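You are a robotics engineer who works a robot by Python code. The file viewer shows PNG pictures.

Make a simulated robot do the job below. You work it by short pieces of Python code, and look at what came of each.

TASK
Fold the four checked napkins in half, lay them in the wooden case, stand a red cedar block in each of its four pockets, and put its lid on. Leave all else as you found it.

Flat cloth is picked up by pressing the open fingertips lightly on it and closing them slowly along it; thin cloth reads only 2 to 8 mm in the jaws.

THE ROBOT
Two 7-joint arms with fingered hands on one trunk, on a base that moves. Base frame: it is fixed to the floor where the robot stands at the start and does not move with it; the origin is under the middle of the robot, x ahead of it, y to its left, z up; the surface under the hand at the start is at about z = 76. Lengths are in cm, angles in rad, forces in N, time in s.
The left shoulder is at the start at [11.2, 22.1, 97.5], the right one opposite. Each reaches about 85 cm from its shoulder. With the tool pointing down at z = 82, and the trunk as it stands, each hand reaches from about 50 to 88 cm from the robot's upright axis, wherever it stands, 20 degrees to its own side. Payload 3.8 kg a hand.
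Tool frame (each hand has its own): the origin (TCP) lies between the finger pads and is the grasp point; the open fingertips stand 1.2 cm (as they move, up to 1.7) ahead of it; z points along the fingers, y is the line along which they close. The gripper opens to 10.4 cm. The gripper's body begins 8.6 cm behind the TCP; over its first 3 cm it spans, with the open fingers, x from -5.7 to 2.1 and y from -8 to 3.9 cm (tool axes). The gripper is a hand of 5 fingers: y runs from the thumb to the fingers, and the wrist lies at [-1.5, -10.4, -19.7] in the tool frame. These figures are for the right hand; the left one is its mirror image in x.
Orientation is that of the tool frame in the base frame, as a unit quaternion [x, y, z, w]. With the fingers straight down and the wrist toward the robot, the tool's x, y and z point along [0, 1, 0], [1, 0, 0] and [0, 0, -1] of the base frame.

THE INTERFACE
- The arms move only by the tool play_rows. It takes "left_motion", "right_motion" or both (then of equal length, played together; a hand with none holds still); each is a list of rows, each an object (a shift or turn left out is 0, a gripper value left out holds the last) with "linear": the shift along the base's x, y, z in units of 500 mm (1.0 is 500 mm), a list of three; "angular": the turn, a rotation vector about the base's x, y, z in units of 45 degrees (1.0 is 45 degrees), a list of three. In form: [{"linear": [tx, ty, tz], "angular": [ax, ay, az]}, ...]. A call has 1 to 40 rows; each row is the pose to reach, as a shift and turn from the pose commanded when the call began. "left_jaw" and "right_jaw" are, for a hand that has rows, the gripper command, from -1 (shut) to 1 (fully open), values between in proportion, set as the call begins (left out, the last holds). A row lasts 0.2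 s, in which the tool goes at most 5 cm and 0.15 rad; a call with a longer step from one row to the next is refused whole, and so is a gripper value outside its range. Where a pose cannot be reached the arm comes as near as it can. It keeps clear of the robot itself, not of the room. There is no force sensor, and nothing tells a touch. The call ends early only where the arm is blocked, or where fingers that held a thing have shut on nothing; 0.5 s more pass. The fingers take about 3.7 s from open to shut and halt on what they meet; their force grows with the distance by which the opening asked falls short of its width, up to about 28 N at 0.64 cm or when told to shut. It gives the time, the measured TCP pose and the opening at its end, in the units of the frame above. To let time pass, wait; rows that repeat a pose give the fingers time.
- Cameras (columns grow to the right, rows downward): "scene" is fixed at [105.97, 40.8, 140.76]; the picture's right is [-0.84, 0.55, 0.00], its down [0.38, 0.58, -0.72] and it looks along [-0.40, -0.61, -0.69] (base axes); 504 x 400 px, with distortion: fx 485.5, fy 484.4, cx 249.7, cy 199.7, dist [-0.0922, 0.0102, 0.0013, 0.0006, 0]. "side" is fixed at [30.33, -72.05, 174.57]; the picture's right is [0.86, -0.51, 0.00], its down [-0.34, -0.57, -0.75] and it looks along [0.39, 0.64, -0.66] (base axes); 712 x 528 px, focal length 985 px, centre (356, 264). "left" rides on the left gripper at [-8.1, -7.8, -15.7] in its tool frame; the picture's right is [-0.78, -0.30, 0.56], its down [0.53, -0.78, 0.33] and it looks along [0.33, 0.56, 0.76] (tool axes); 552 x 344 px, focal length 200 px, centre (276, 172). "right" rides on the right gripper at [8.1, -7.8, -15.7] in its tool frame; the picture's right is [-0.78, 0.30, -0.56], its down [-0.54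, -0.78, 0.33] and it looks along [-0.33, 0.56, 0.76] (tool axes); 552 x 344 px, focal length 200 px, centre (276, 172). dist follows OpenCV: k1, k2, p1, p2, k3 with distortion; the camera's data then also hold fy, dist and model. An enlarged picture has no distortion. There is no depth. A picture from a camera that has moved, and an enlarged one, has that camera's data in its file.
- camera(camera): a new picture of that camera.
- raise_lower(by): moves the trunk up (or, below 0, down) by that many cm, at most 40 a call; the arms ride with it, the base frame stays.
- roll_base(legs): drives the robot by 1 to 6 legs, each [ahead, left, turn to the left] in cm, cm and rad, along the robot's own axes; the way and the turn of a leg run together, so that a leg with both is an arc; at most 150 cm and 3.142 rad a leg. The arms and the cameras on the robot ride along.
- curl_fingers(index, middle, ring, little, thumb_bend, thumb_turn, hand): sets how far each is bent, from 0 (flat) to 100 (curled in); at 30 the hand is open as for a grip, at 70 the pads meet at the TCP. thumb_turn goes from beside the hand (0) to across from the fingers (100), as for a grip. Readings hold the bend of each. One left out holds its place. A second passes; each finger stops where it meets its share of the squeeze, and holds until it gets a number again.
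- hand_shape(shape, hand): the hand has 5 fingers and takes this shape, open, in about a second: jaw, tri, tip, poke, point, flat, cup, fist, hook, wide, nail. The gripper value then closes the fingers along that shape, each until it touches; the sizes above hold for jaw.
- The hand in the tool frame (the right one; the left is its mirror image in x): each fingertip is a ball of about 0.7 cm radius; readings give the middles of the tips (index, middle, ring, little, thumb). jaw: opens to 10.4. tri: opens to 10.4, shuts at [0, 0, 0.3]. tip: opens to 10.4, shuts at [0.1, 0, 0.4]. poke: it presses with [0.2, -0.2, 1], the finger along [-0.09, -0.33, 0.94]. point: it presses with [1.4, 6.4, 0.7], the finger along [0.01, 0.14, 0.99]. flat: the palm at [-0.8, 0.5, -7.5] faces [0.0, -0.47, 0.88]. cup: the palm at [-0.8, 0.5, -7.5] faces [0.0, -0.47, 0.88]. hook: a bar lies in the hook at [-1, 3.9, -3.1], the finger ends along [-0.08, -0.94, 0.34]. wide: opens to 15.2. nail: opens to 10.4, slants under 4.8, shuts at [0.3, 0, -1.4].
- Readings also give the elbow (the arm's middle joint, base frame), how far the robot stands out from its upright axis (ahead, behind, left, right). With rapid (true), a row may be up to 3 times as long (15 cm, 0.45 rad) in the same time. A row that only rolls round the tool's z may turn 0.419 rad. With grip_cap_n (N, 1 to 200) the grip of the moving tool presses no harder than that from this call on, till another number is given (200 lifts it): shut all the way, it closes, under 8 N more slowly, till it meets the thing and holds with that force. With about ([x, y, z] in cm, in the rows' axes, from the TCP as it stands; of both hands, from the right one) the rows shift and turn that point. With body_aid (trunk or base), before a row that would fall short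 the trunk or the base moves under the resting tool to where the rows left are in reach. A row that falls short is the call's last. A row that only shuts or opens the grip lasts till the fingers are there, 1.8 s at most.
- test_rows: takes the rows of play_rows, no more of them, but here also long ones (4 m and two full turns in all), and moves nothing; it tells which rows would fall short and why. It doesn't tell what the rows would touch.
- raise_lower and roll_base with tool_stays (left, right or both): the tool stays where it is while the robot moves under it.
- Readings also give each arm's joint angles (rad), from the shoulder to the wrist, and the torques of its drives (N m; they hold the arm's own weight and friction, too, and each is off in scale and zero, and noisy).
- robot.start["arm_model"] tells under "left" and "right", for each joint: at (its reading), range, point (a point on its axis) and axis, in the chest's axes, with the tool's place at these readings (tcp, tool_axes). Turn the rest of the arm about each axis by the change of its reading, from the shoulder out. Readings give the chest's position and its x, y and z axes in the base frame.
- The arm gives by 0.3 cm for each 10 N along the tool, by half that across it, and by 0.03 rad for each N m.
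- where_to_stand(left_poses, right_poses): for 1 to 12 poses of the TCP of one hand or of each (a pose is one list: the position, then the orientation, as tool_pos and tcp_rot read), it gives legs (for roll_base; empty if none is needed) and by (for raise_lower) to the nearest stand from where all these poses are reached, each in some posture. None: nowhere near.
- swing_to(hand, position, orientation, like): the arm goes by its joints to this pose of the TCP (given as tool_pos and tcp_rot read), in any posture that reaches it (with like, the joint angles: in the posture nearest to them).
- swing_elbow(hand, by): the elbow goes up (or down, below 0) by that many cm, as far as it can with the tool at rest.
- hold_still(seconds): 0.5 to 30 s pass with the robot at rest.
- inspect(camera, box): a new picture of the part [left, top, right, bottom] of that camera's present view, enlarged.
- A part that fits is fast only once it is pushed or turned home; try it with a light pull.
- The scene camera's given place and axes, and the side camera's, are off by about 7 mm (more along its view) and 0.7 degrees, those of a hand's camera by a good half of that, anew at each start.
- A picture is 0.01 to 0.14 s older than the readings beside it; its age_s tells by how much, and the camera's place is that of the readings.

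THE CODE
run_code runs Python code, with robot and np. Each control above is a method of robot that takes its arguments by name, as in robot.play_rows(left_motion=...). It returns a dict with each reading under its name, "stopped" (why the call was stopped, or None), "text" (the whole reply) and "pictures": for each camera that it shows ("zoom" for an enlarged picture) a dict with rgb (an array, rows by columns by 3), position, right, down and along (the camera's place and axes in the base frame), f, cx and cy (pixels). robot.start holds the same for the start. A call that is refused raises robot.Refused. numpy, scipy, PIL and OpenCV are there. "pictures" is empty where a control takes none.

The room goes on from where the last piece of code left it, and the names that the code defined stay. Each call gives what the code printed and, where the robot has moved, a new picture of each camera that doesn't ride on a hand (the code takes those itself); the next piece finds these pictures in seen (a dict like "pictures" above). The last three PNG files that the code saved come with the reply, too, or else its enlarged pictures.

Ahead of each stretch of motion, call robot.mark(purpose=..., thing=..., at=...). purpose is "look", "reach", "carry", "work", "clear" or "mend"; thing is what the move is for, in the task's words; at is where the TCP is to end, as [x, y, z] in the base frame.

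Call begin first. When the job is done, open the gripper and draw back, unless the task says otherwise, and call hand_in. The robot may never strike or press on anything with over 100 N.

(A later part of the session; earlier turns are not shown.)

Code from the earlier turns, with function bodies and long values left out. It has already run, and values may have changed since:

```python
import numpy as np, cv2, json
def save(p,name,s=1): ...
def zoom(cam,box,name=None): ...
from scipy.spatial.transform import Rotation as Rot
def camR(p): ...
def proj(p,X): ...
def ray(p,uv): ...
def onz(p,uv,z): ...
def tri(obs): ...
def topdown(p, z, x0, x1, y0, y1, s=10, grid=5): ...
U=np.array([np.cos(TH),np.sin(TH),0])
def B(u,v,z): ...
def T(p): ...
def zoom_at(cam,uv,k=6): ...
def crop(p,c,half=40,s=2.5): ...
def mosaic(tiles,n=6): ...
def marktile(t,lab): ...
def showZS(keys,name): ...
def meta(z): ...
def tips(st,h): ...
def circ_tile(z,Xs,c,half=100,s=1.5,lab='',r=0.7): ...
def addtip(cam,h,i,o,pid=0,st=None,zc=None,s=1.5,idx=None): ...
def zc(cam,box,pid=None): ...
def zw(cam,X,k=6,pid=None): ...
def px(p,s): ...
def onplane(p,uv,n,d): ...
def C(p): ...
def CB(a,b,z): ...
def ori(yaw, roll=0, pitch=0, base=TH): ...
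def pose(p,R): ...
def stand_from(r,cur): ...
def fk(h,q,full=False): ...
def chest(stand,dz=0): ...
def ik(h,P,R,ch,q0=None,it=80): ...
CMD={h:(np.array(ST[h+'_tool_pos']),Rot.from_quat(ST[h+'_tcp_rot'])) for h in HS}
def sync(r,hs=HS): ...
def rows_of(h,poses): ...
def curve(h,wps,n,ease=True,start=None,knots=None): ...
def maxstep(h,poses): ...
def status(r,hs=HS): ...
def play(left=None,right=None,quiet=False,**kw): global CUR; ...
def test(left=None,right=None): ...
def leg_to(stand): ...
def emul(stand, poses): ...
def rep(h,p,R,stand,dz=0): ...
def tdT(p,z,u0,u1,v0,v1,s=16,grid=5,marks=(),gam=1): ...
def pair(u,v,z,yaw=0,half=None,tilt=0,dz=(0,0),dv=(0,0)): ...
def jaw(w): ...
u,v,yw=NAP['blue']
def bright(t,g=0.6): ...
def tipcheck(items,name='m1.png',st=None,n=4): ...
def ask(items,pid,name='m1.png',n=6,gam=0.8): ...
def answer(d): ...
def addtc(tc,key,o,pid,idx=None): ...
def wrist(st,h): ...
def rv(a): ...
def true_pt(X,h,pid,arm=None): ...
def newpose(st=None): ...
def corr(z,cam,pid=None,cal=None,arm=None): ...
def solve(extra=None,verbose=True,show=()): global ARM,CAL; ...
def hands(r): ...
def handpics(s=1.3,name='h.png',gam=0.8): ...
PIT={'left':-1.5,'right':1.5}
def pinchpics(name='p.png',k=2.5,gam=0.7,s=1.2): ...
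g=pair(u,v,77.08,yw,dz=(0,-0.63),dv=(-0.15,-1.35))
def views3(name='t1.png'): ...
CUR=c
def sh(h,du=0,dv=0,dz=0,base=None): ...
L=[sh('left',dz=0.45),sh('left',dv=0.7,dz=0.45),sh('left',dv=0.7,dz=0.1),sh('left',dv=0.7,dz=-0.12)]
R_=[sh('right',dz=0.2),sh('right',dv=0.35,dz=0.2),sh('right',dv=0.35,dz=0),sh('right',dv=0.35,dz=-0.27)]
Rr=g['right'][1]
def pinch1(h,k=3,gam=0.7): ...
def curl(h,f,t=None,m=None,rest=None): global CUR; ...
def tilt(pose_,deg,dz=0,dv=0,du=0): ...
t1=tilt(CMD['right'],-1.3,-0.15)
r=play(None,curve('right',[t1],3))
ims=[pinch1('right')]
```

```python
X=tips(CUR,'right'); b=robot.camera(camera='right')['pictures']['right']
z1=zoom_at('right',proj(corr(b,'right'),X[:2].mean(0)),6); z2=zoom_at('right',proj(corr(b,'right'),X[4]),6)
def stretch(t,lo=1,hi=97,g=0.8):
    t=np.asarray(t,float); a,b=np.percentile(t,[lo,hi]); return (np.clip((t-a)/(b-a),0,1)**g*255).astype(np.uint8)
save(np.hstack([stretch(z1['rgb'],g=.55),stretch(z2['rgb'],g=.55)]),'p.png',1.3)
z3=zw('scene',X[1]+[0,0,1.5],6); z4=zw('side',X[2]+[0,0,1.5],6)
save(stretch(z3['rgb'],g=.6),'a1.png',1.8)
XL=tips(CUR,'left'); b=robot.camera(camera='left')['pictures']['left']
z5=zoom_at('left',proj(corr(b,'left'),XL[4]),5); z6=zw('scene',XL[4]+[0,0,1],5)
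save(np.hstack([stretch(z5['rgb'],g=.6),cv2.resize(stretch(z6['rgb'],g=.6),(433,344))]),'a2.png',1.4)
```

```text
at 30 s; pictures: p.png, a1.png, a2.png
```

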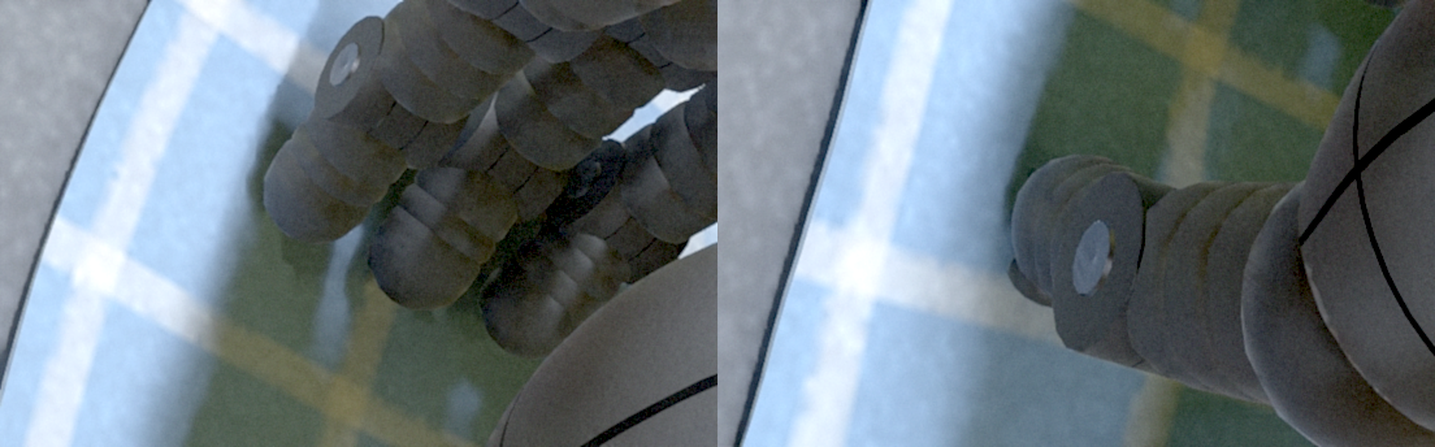

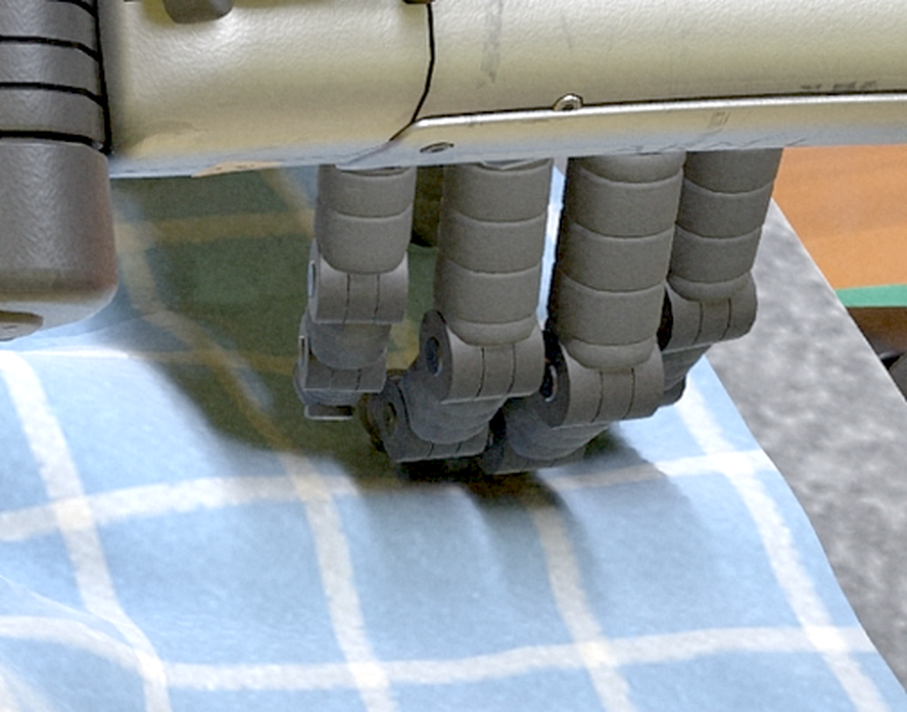

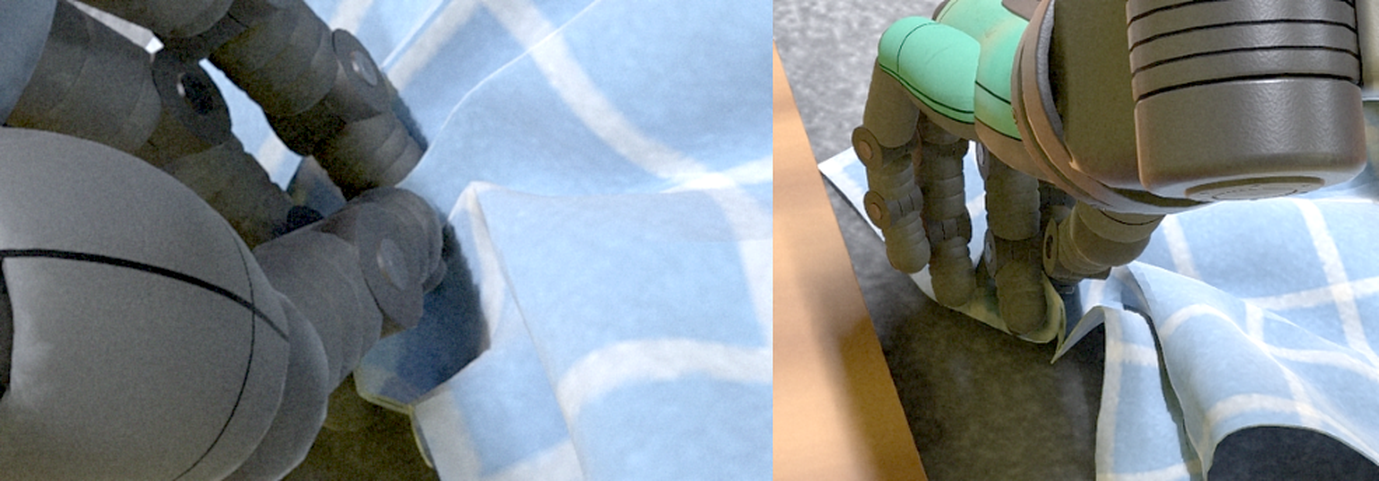

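```python
PIT['right']=-2.2
Rr=pair(u,v,77,yw)['right'][1]
s0=sh('right',dz=0.9)
R_=[s0]+curve('right',[(B(47.4,19.8,78.0),Rr)],8,start=s0)
L=curve('left',[sh('left',du=-0.7,dz=3.5)],9)
r=play(L,R_,right_jaw=jaw(7.5)); hands(r); FREE=r
pinchpics(k=2.2); save(zc('scene',[250,150,450,310]),'a1.png',1.6); save(zc('side',[130,350,380,528]),'a2.png',1.2)
```

```text
t 32.6 stopped None base [0.3 0.1] 20.8 chest z 98.98
left at [63.12 20.58 80.73] off [-0.01 -0.04 -0.02] [0.1 0.  0. ] w 0.28 q [1.834, 0.03, -1.075, 0.588, 1.756, -1.58, -1.424] elb [31. 33. 96.]
right at [47.36 19.84 77.96] off [-0.04  0.04 -0.04] [-0.   0.2  0. ] w 7.18 q [1.52, 0.576, -1.094, 1.913, 1.3, -1.293, 0.017] elb [ 46. -21.  88.]
left [[-0.6, 1.79, 0.31], [1.02, -0.85, 0.06], [2.74, 0.47, 0.04], [4.16, 0.63, -1.27], [-0.47, 0.59, -0.16]] [62.0, 74.0, 71.0, 71.0, 79.0, 100.0] [19.49, -0.09, 3.74, 3.72, 1.02, 0.3, -0.15]
right [[0.5, 4.5, 0.47], [-1.14, 4.38, 0.37], [-2.83, 4.47, 0.06], [-4.18, 4.27, -1.33], [0.04, -4.52, 0.27]] [41.0, 42.0, 41.0, 44.0, 43.0, 99.0] [13.98, -0.5, 7.68, 2.03, -0.03, 0.69, -0.03]
at 33 s; pictures: scene, side, p.png, a1.png, a2.png
```

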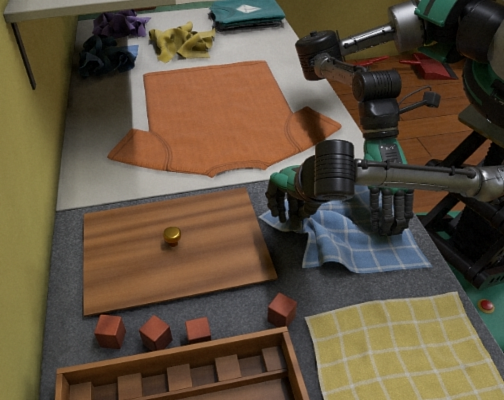

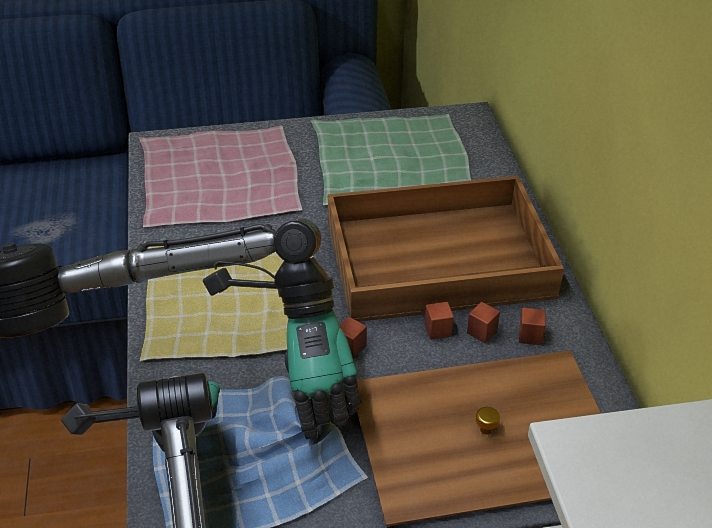

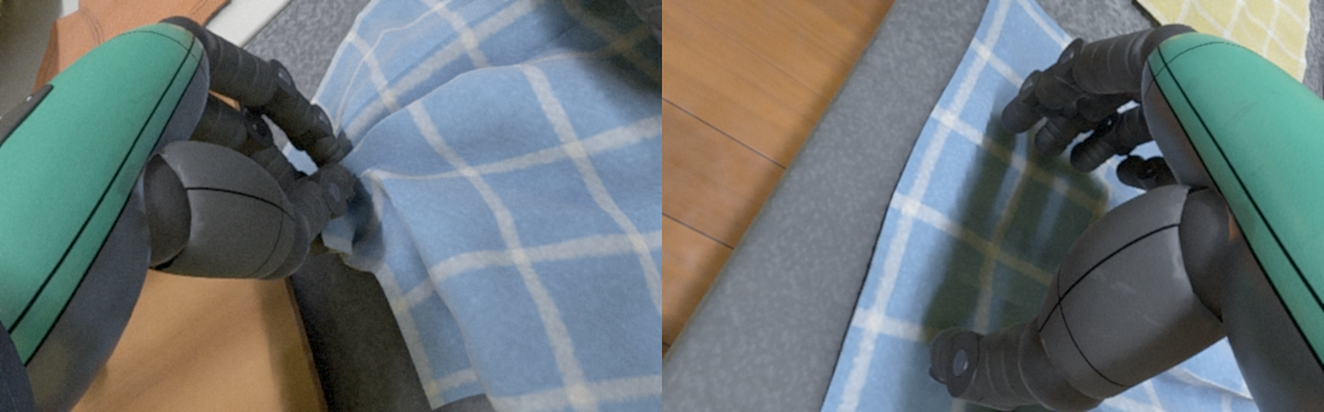

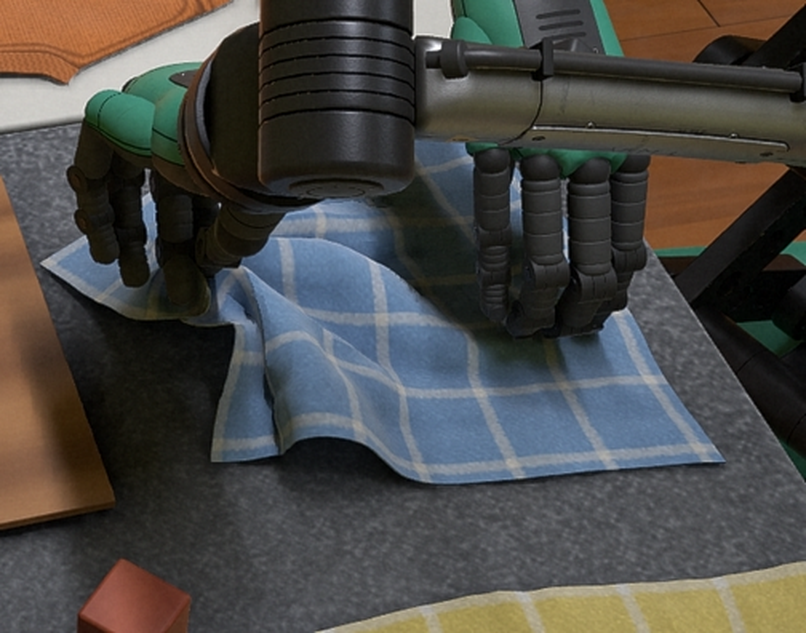

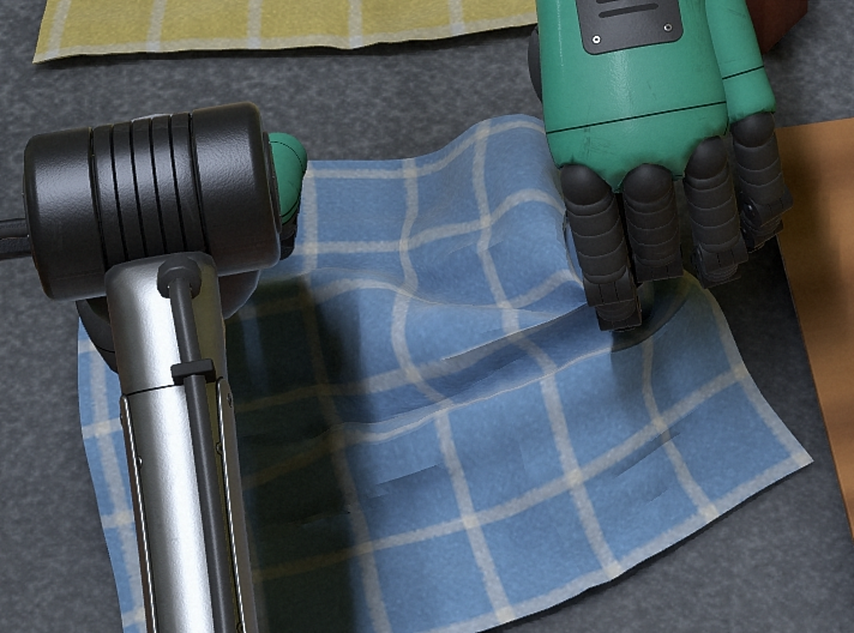

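```python
def dtau(r,h): print('   dtau',np.round(np.array(r[h+'_joint torques'])-FREE[h+'_joint torques'],2),'tips z',np.round(T(tips(r,h))[:,2],2))
r=play(None,curve('right',[(B(47.4,19.8,76.7),Rr)],5),quiet=True); status(r,['right']); dtau(r,'right')
r=play(None,curve('right',[(B(47.4,19.8,76.4),Rr)],2),quiet=True); status(r,['right']); dtau(r,'right'); print(r['right_fingertips'])
ims=[pinch1('right',2.5)]
r=curl('right',52); dtau(r,'right'); ims.append(pinch1('right',2.5))
save(np.hstack(ims),'p.png',1.2)
```

```text
t 33.7 stopped None base [0.3 0.1] 20.8 chest z 98.99
right at [47.39 19.83 76.82] off [-0.01  0.03  0.12] [0.1 0.1 0. ] w 7.15 q [1.499, 0.581, -1.105, 1.913, 1.281, -1.272, 0.009] elb [ 45. -21.  88.]
   dtau [-1.84  0.78 -1.01 -0.29  0.03 -0.15 -0.07] tips z [76.19 76.22 76.59 77.99 76.72]
t 34.6 stopped None base [0.3 0.1] 20.8 chest z 98.97
right at [47.42 19.89 76.72] off [0.02 0.09 0.32] [ 0.8 -0.2 -0.2] w 7.13 q [1.491, 0.586, -1.103, 1.92, 1.269, -1.258, 0.01] elb [ 45. -22.  88.]
   dtau [-4.46  0.31 -3.79 -0.08  0.22 -0.77  0.01] tips z [76.14 76.28 76.56 77.96 76.56]
[[0.5, 4.5, 0.47], [-1.12, 4.31, 0.34], [-2.83, 4.47, 0.06], [-4.18, 4.27, -1.33], [0.04, -4.52, 0.27]]
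curl right 52 t 35.6 None off [-0.08  0.23  0.34] w 4.76 [[0.54, 3.12, 0.36], [-1.11, 2.94, 0.4], [-2.87, 3.09, 0.01], [-4.5, 4.32, -1.14], [0.2, -3.12, 0.31]] [51.0, 52.0, 52.0, 45.0, 51.0, 99.0] [10.8, 1.7, 4.56, 1.12, -0.09, -1.07, -0.22]
   dtau [-3.18  2.2  -3.12 -0.91 -0.06 -1.76 -0.19] tips z [76.3  76.27 76.65 77.77 76.51]
at 36 s; pictures: scene, side, p.png
```

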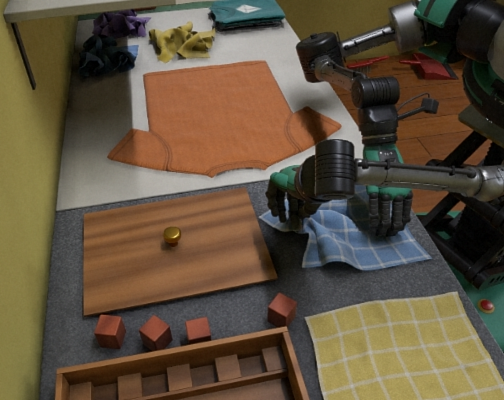

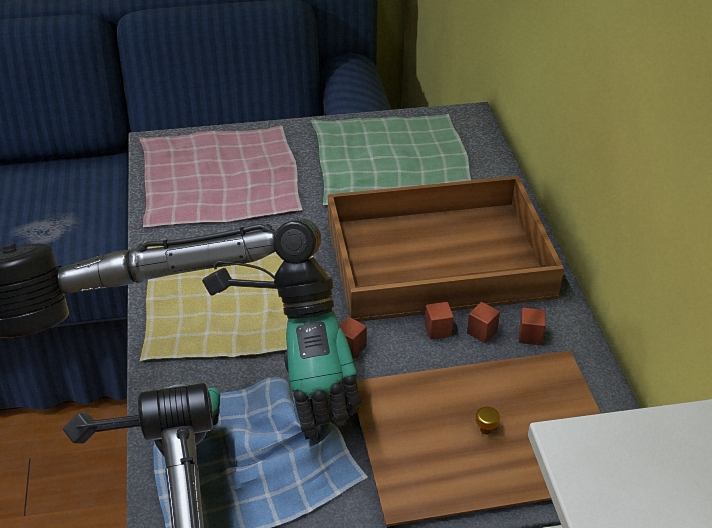

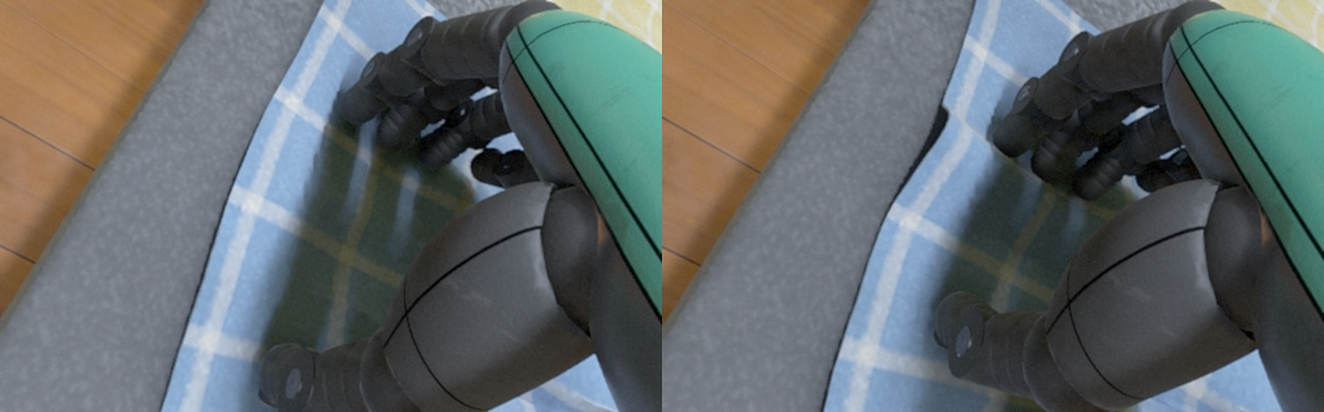

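```python
t1=tilt(CMD['right'],1.8,0.05)
r=play(None,curve('right',[t1],2),quiet=True); status(r,['right']); dtau(r,'right')
ims=[pinch1('right',2.5)]
r=curl('right',63); dtau(r,'right'); ims.append(pinch1('right',2.5))
save(np.hstack(ims),'p.png',1.2); save(zc('scene',[250,150,450,310]),'a1.png',1.6)
```

```text
t 36.7 stopped None base [0.3 0.1] 20.8 chest z 98.96
right at [47.35 19.97 76.65] off [-0.05  0.17  0.2 ] [ 0.4  0.1 -0.1] w 4.44 q [1.475, 0.6, -1.096, 1.932, 1.269, -1.234, 0.005] elb [ 45. -22.  87.]
   dtau [-2.31  1.29 -2.62 -0.56  0.02 -1.15 -0.09] tips z [76.26 76.25 76.63 77.85 76.34]
curl right 63 t 37.6 None off [-0.05  0.19  0.32] w 2.6 [[0.67, 2.18, 0.52], [-1.12, 1.84, 0.49], [-2.82, 1.67, 0.0], [-4.22, 1.94, -1.13], [0.42, -1.93, 0.37]] [58.0, 61.0, 63.0, 63.0, 63.0, 99.0] [11.02, 2.18, 5.04, 1.09, -0.09, -0.75, -0.21]
   dtau [-2.96  2.68 -2.64 -0.94 -0.06 -1.44 -0.18] tips z [76.25 76.28 76.77 77.9  76.4 ]
at 38 s; pictures: scene, side, p.png, a1.png
```

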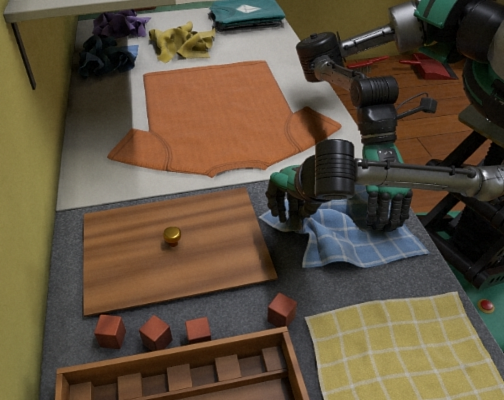

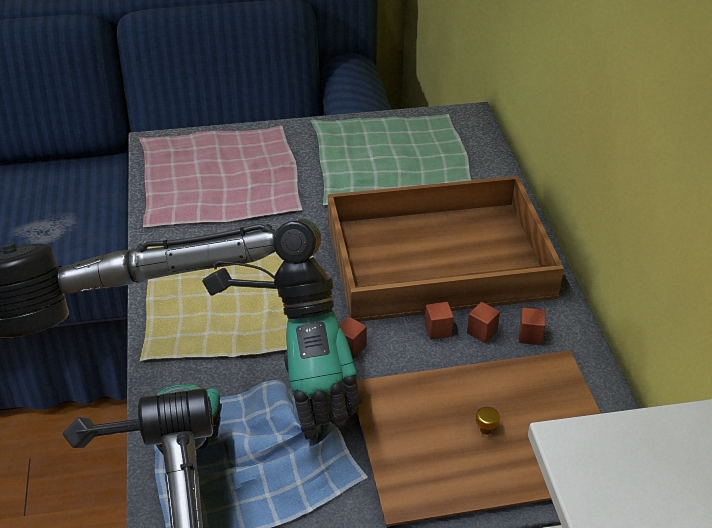

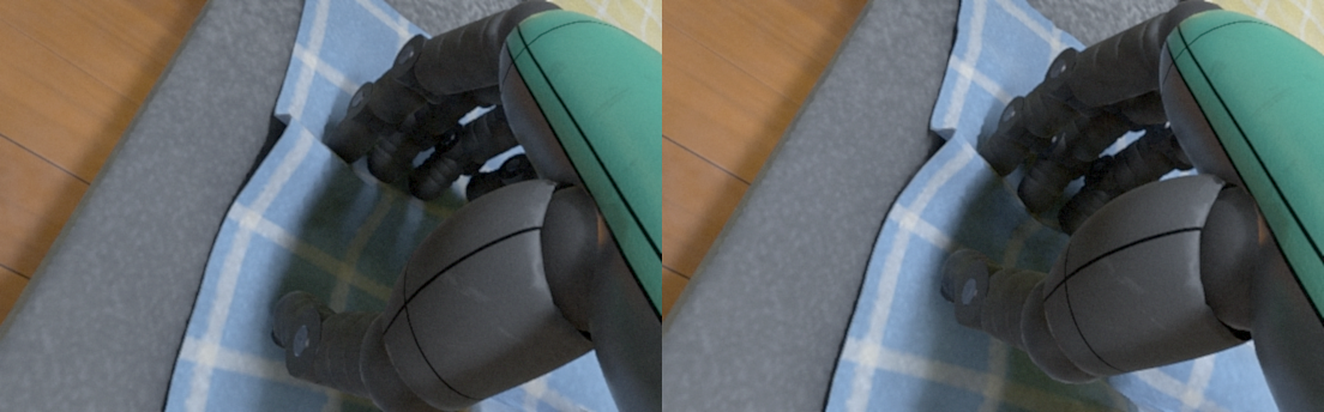

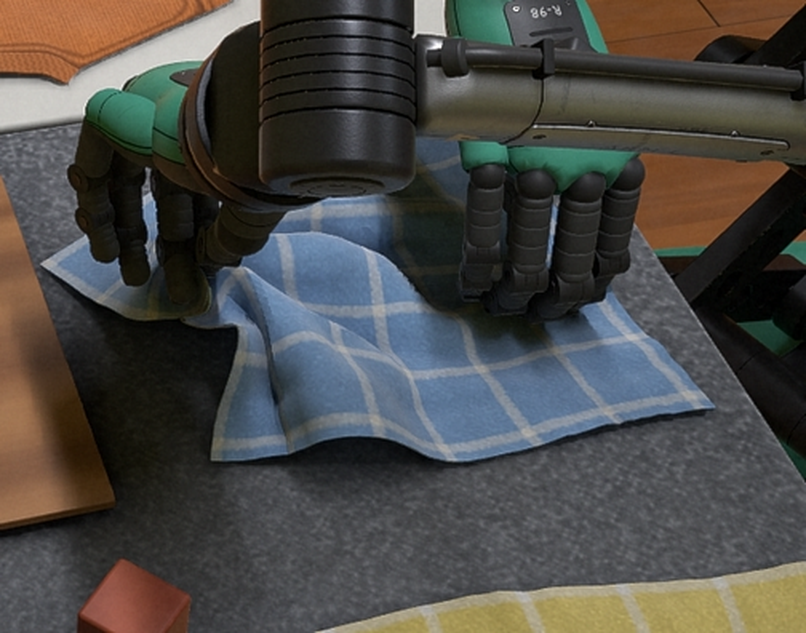

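```python
r=play(None,[(B(47.4,19.8,76.62),Rr)]*2,quiet=True)
r=curl('right',42)
r=play(None,curve('right',[(B(47.4,19.7,77.7),Rr),(B(47.4,17.3,77.7),Rr)],6),quiet=True); status(r,['right']); FREE=r
def rel_view(h,name=None,half=9,s=30,z=76.4):
    # top-down view of the cloth by the hand camera, with the spots under the fingertips marked
    b=robot.camera(camera=h)['pictures'][h]; zz=corr(zoom_at(h,proj(b,np.array(CUR[h+'_tool_pos'])),1.7),h)
    c=T(CUR[h+'_tool_pos']); X=T(tips(CUR,h))
    im=tdT(zz,z+ZOFF[h],c[0]-half,c[0]+half*.7,c[1]-half*1.3,c[1]+half*1.3,s,grid=2,marks=[X[0],X[1],X[4],c],gam=0.7)
    if name: save(im,name)
    return im
ZOFF={'left':-0.05,'right':-0.65}
rel_view('right','t1.png'); save(pinch1('right',2.0),'p.png',1.3)
```

```text
curl right 42 t 39.8 None off [ 0.06 -0.08  0.24] w 7.11 [[1.07, 4.05, 0.47], [-1.09, 4.43, 0.36], [-2.77, 4.38, -0.03], [-4.07, 3.64, -1.21], [0.02, -4.42, 0.35]] [43.0, 42.0, 42.0, 50.0, 44.0, 99.0] [10.62, -1.56, 4.93, 2.25, 0.14, 0.83, -0.02]
t 41.6 stopped None base [0.3 0.1] 20.8 chest z 98.97
right at [47.32 17.31 77.69] off [-0.08  0.01 -0.01] [ 0.2 -0.   0.1] w 7.29 q [1.482, 0.661, -1.065, 1.988, 1.316, -1.286, -0.002] elb [ 45. -24.  88.]
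at 42 s; pictures: scene, side, t1.png, p.png
```

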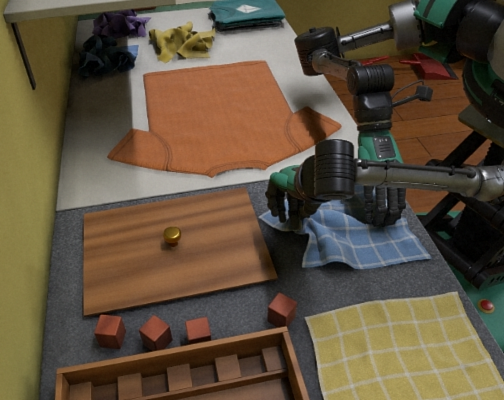

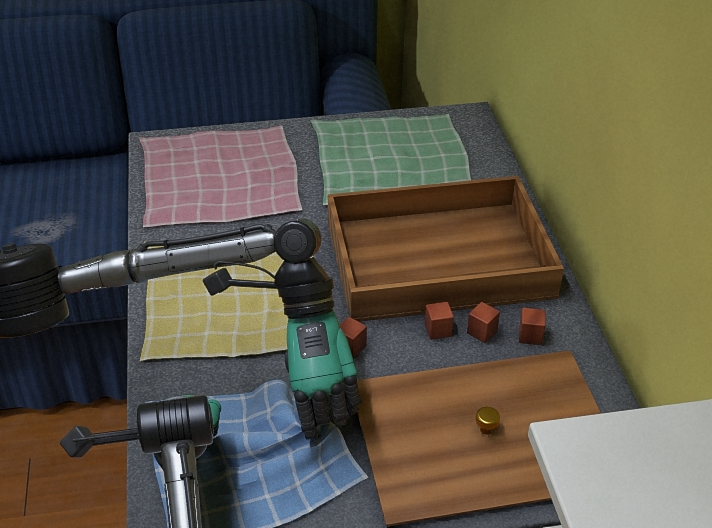

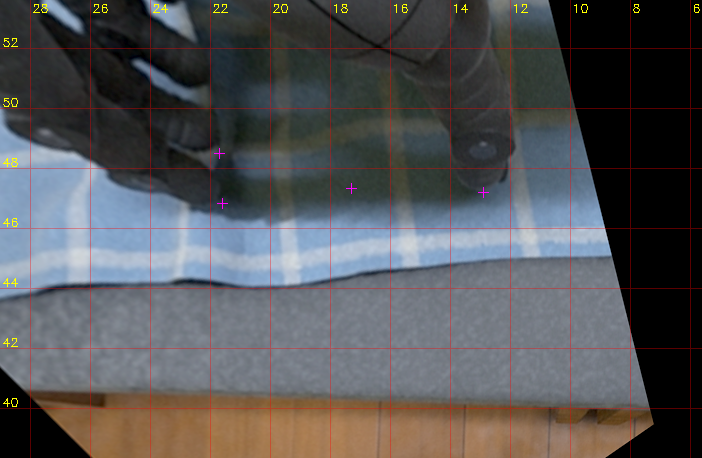

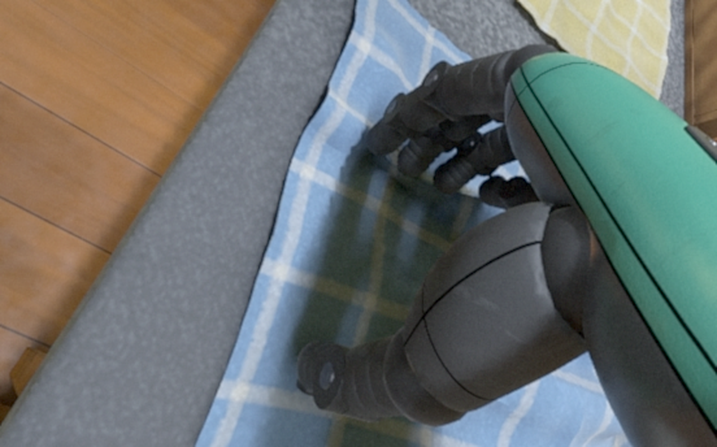

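```python
robot.mark(purpose='work',thing='blue checked napkin: pinch its middle line to fold it in half',at=[float(x) for x in B(47.4,17.5,76.6)])
r=play(None,curve('right',[(B(47.4,17.55,76.6),Rr)],4),quiet=True); status(r,['right']); dtau(r,'right')
r=curl('right',66,60); dtau(r,'right')
save(np.hstack([pinch1('right',2.5),pinch1('right',4.5)]),'p.png',1.2); save(zc('scene',[250,150,450,310]),'a1.png',1.6)
```

```text
t 42.6 stopped None base [0.3 0.1] 20.8 chest z 98.98
right at [47.4  17.59 76.81] off [0.   0.04 0.21] [ 0.5 -0.2  0. ] w 7.29 q [1.466, 0.656, -1.075, 1.981, 1.295, -1.269, -0.007] elb [ 45. -24.  88.]
   dtau [-1.62 -0.78 -1.69 -0.23  0.13 -0.13  0.  ] tips z [76.3  76.38 76.72 78.   76.59]
curl right 66 t 44.0 None off [-0.03  0.28  0.4 ] w 1.89 [[0.6, 1.22, 0.38], [-1.09, 2.91, 0.69], [-2.85, 1.3, 0.02], [-4.55, 2.31, -0.93], [0.28, -2.12, 0.33]] [66.0, 52.0, 66.0, 57.0, 59.0, 99.0] [10.05, 2.46, 3.82, 0.92, -0.01, -1.33, -0.04]
   dtau [-2.59  1.79 -3.56 -1.05  0.11 -1.85  0.  ] tips z [76.59 76.26 76.98 77.92 76.71]
at 45 s; pictures: scene, side, p.png, a1.png
```

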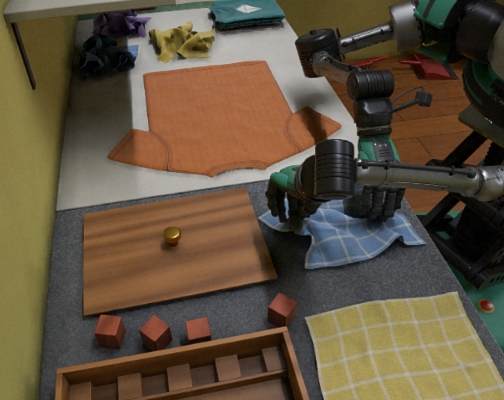

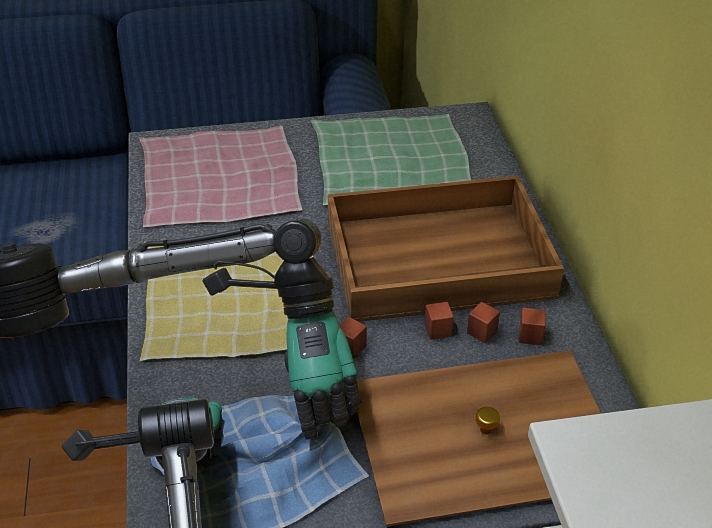

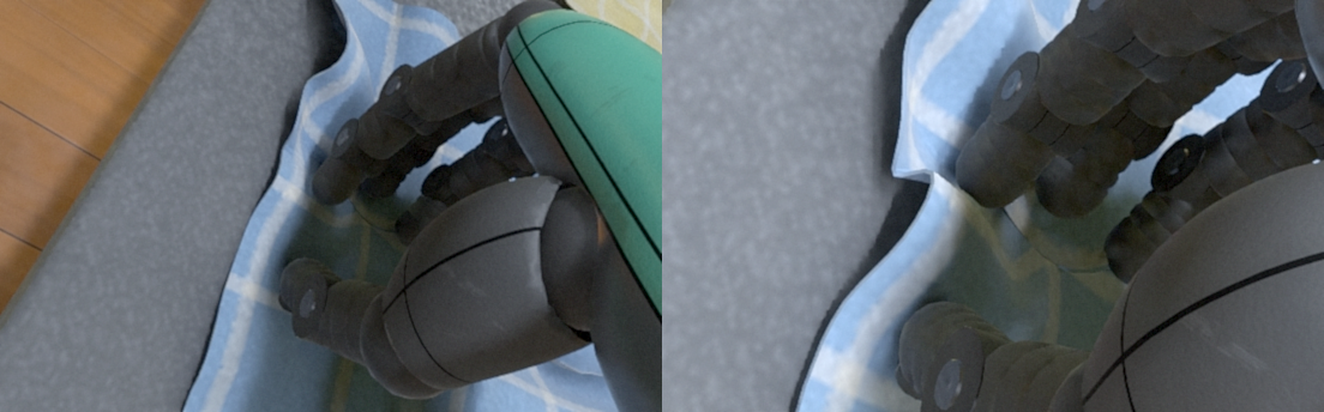

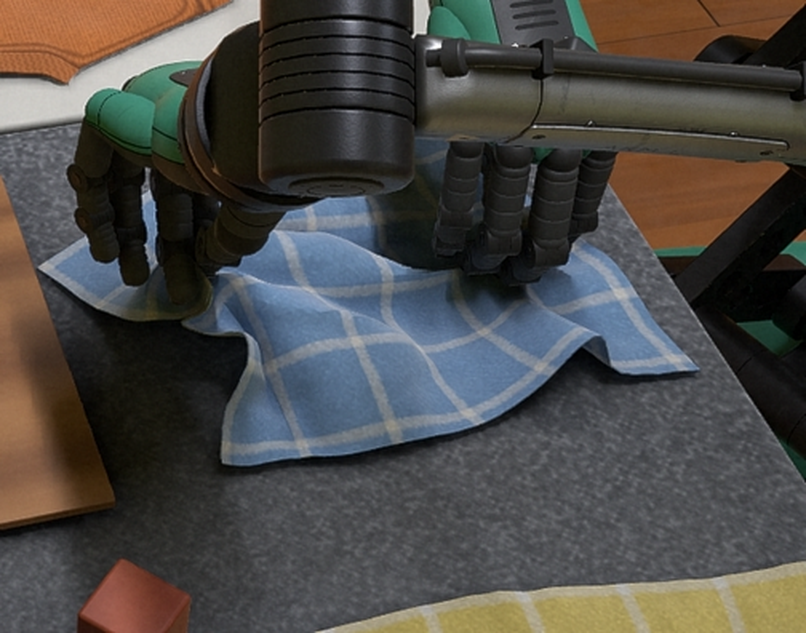

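```python
ims=[pinch1('right',4)]
r=play(None,[(B(47.4,17.6,76.75),Rr),(B(47.4,17.6,76.85),Rr)],quiet=True); status(r,['right']); dtau(r,'right'); print(r['right_fingertips'])
ims.append(pinch1('right',4))
save(np.hstack(ims),'p.png',1.2)
```

```text
t 45.5 stopped None base [0.3 0.1] 20.8 chest z 98.94
right at [47.37 17.62 76.79] off [-0.03  0.02 -0.06] [ 0.2 -0.1  0. ] w 1.86 q [1.47, 0.653, -1.077, 1.977, 1.297, -1.274, -0.005] elb [ 45. -24.  88.]
   dtau [ 0.19 -0.18 -0.05  0.    0.14  0.04  0.02] tips z [76.37 76.27 76.71 77.93 76.53]
[[0.6, 1.22, 0.38], [-1.1, 1.31, 0.48], [-2.82, 1.24, 0.04], [-4.24, 1.49, -1.18], [0.28, -2.12, 0.33]]
at 45 s; pictures: scene, side, p.png
```

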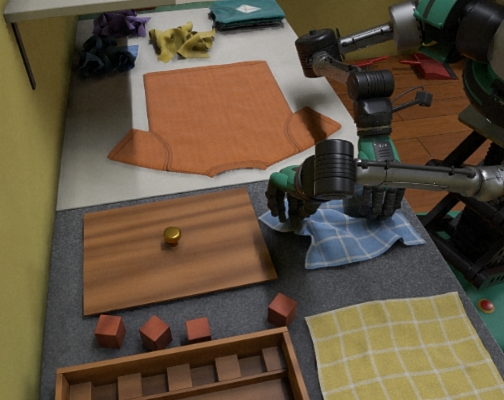

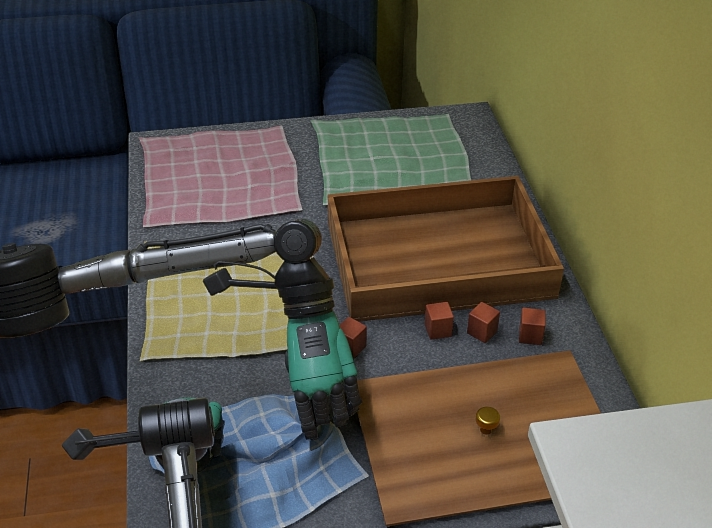

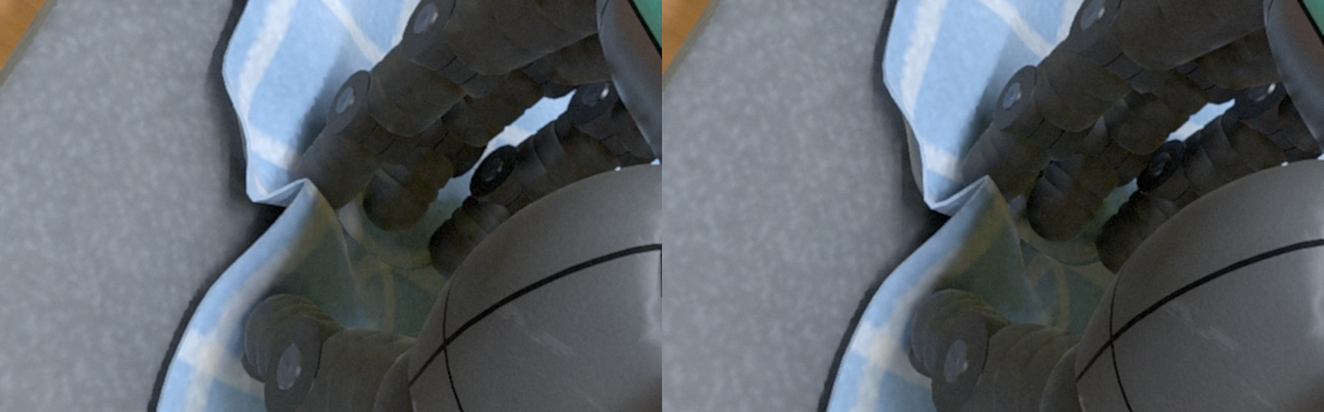

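```python
r=curl('right',73,74,m=71,rest=66)
ims=[pinch1('right',4)]
r=play(None,curve('right',[sh('right',dz=3.3,dv=1.0)],7),quiet=True); status(r); hands(r)
ims.append(pinch1('right',3))
save(np.hstack(ims),'p.png',1.2); save(zc('scene',[250,150,450,310]),'a1.png',1.6)
```

```text
curl right 73 t 46.3 None off [-0.05 -0.01  0.01] w 0.05 [[0.62, 0.48, 0.19], [-1.09, 0.52, 0.22], [-2.78, 1.31, 0.06], [-4.24, 1.49, -1.18], [0.59, -0.99, 0.43]] [71.0, 71.0, 66.0, 66.0, 69.0, 99.0] [12.75, -0.29, 6.95, 1.92, -0.05, 0.76, -0.06]
t 48.4 stopped None base [0.3 0.1] 20.8 chest z 98.97
left at [63.14 20.55 80.71] off [ 0.01 -0.07 -0.04] [0.1 0.  0. ] w 0.28 q [1.834, 0.028, -1.075, 0.586, 1.756, -1.58, -1.424] elb [31. 33. 96.]
right at [47.44 18.58 80.1 ] off [ 0.04 -0.02 -0.05] [0.2 0.1 0. ] w 0.02 q [1.546, 0.611, -1.065, 1.944, 1.347, -1.321, 0.021] elb [ 46. -22.  89.]
left [[-0.6, 1.79, 0.31], [1.02, -0.85, 0.06], [2.74, 0.47, 0.04], [4.16, 0.63, -1.27], [-0.47, 0.59, -0.16]] [62.0, 74.0, 71.0, 71.0, 79.0, 100.0] [19.25, 0.3, 3.56, 3.94, 0.99, 0.4, -0.11]
right [[0.62, 0.48, 0.19], [-1.09, 0.52, 0.22], [-2.78, 1.31, 0.06], [-4.24, 1.49, -1.18], [0.53, -1.04, 0.33]] [71.0, 71.0, 66.0, 66.0, 70.0, 99.0] [13.68, -0.4, 7.85, 1.64, 0.0, 0.68, -0.1]
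at 48 s; pictures: scene, side, p.png, a1.png
```

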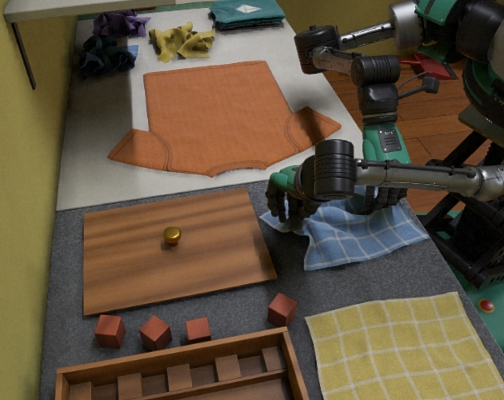

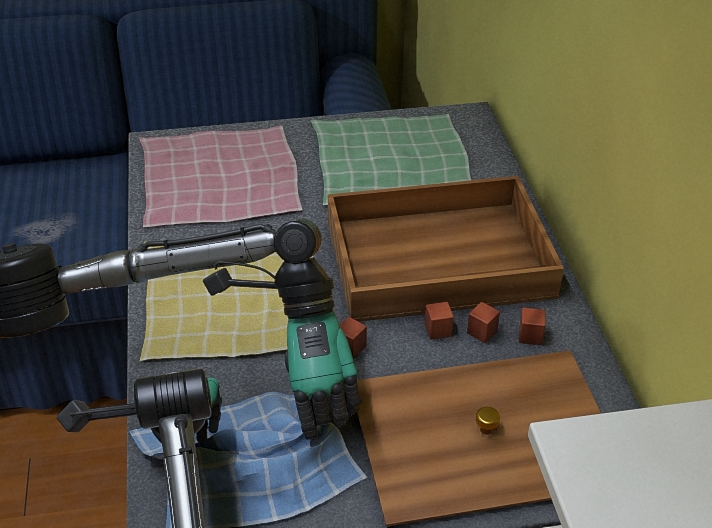

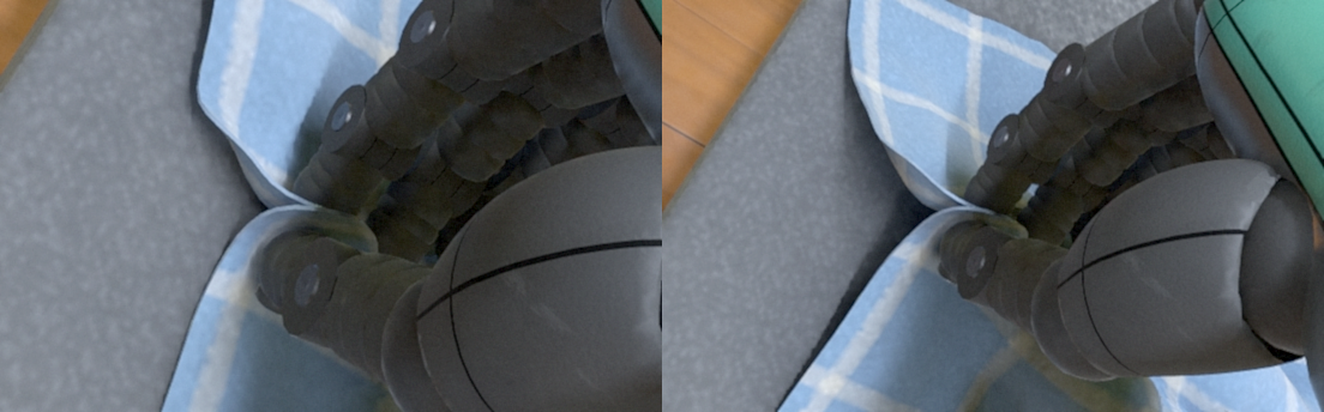

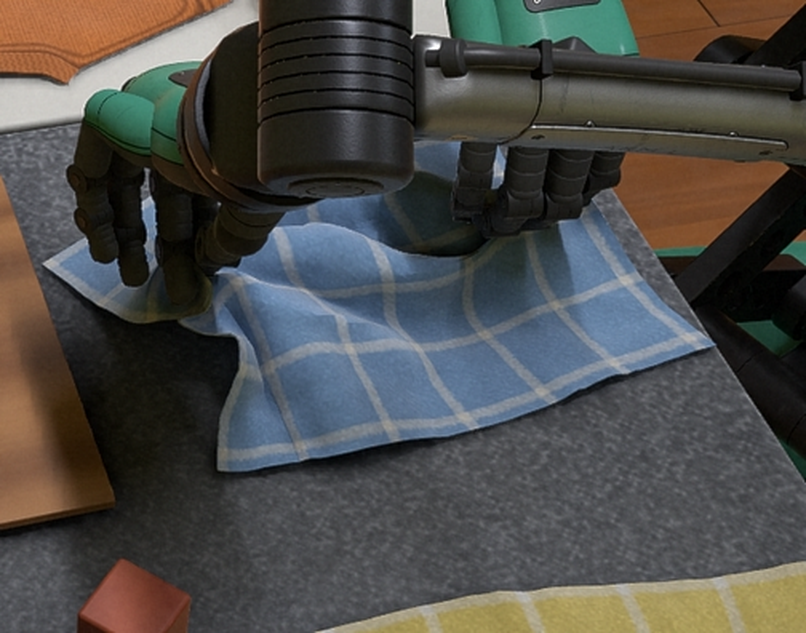

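```python
robot.mark(purpose='work',thing='blue checked napkin: lift it by its middle line so it folds in half',at=[float(x) for x in B(45,19.6,92)])
L=curve('left',[(B(62.6,20.6,92.6),CMD['left'][1])],14); R_=curve('right',[(B(45.0,19.6,92),CMD['right'][1])],14)
r=play(L,R_); hands(r)
handpics(); save(zc('scene',[250,110,490,300]),'a1.png',1.8); save(zc('side',[100,300,400,528]),'a2.png',1.2)
```

```text
t 52.4 stopped None base [0.3 0.1] 20.8 chest z 98.97
left at [62.58 20.54 92.66] off [-0.02 -0.06  0.06] [ 0.  -0.  -0.2] w 0.28 q [2.105, -0.122, -0.986, 0.26, 1.752, -1.761, -1.454] elb [ 31.  29. 104.]
right at [45.   19.6  91.91] off [-0.   -0.   -0.09] [0.2 0.1 0. ] w 0.02 q [1.765, 0.482, -0.948, 1.887, 1.491, -1.527, 0.143] elb [ 47. -18.  95.]
left [[-0.6, 1.79, 0.31], [1.02, -0.85, 0.06], [2.85, 0.41, 0.03], [4.16, 0.63, -1.27], [-0.47, 0.59, -0.16]] [62.0, 74.0, 71.0, 71.0, 79.0, 100.0] [19.04, 1.16, 1.68, 3.75, 0.92, 0.32, -0.15]
right [[0.62, 0.48, 0.19], [-1.09, 0.52, 0.22], [-2.78, 1.31, 0.06], [-4.24, 1.49, -1.18], [0.53, -1.04, 0.33]] [71.0, 71.0, 66.0, 66.0, 70.0, 99.0] [13.63, -0.1, 7.44, 0.37, -0.13, 0.77, -0.07]
at 53 s; pictures: scene, side, h.png, a1.png, a2.png
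```

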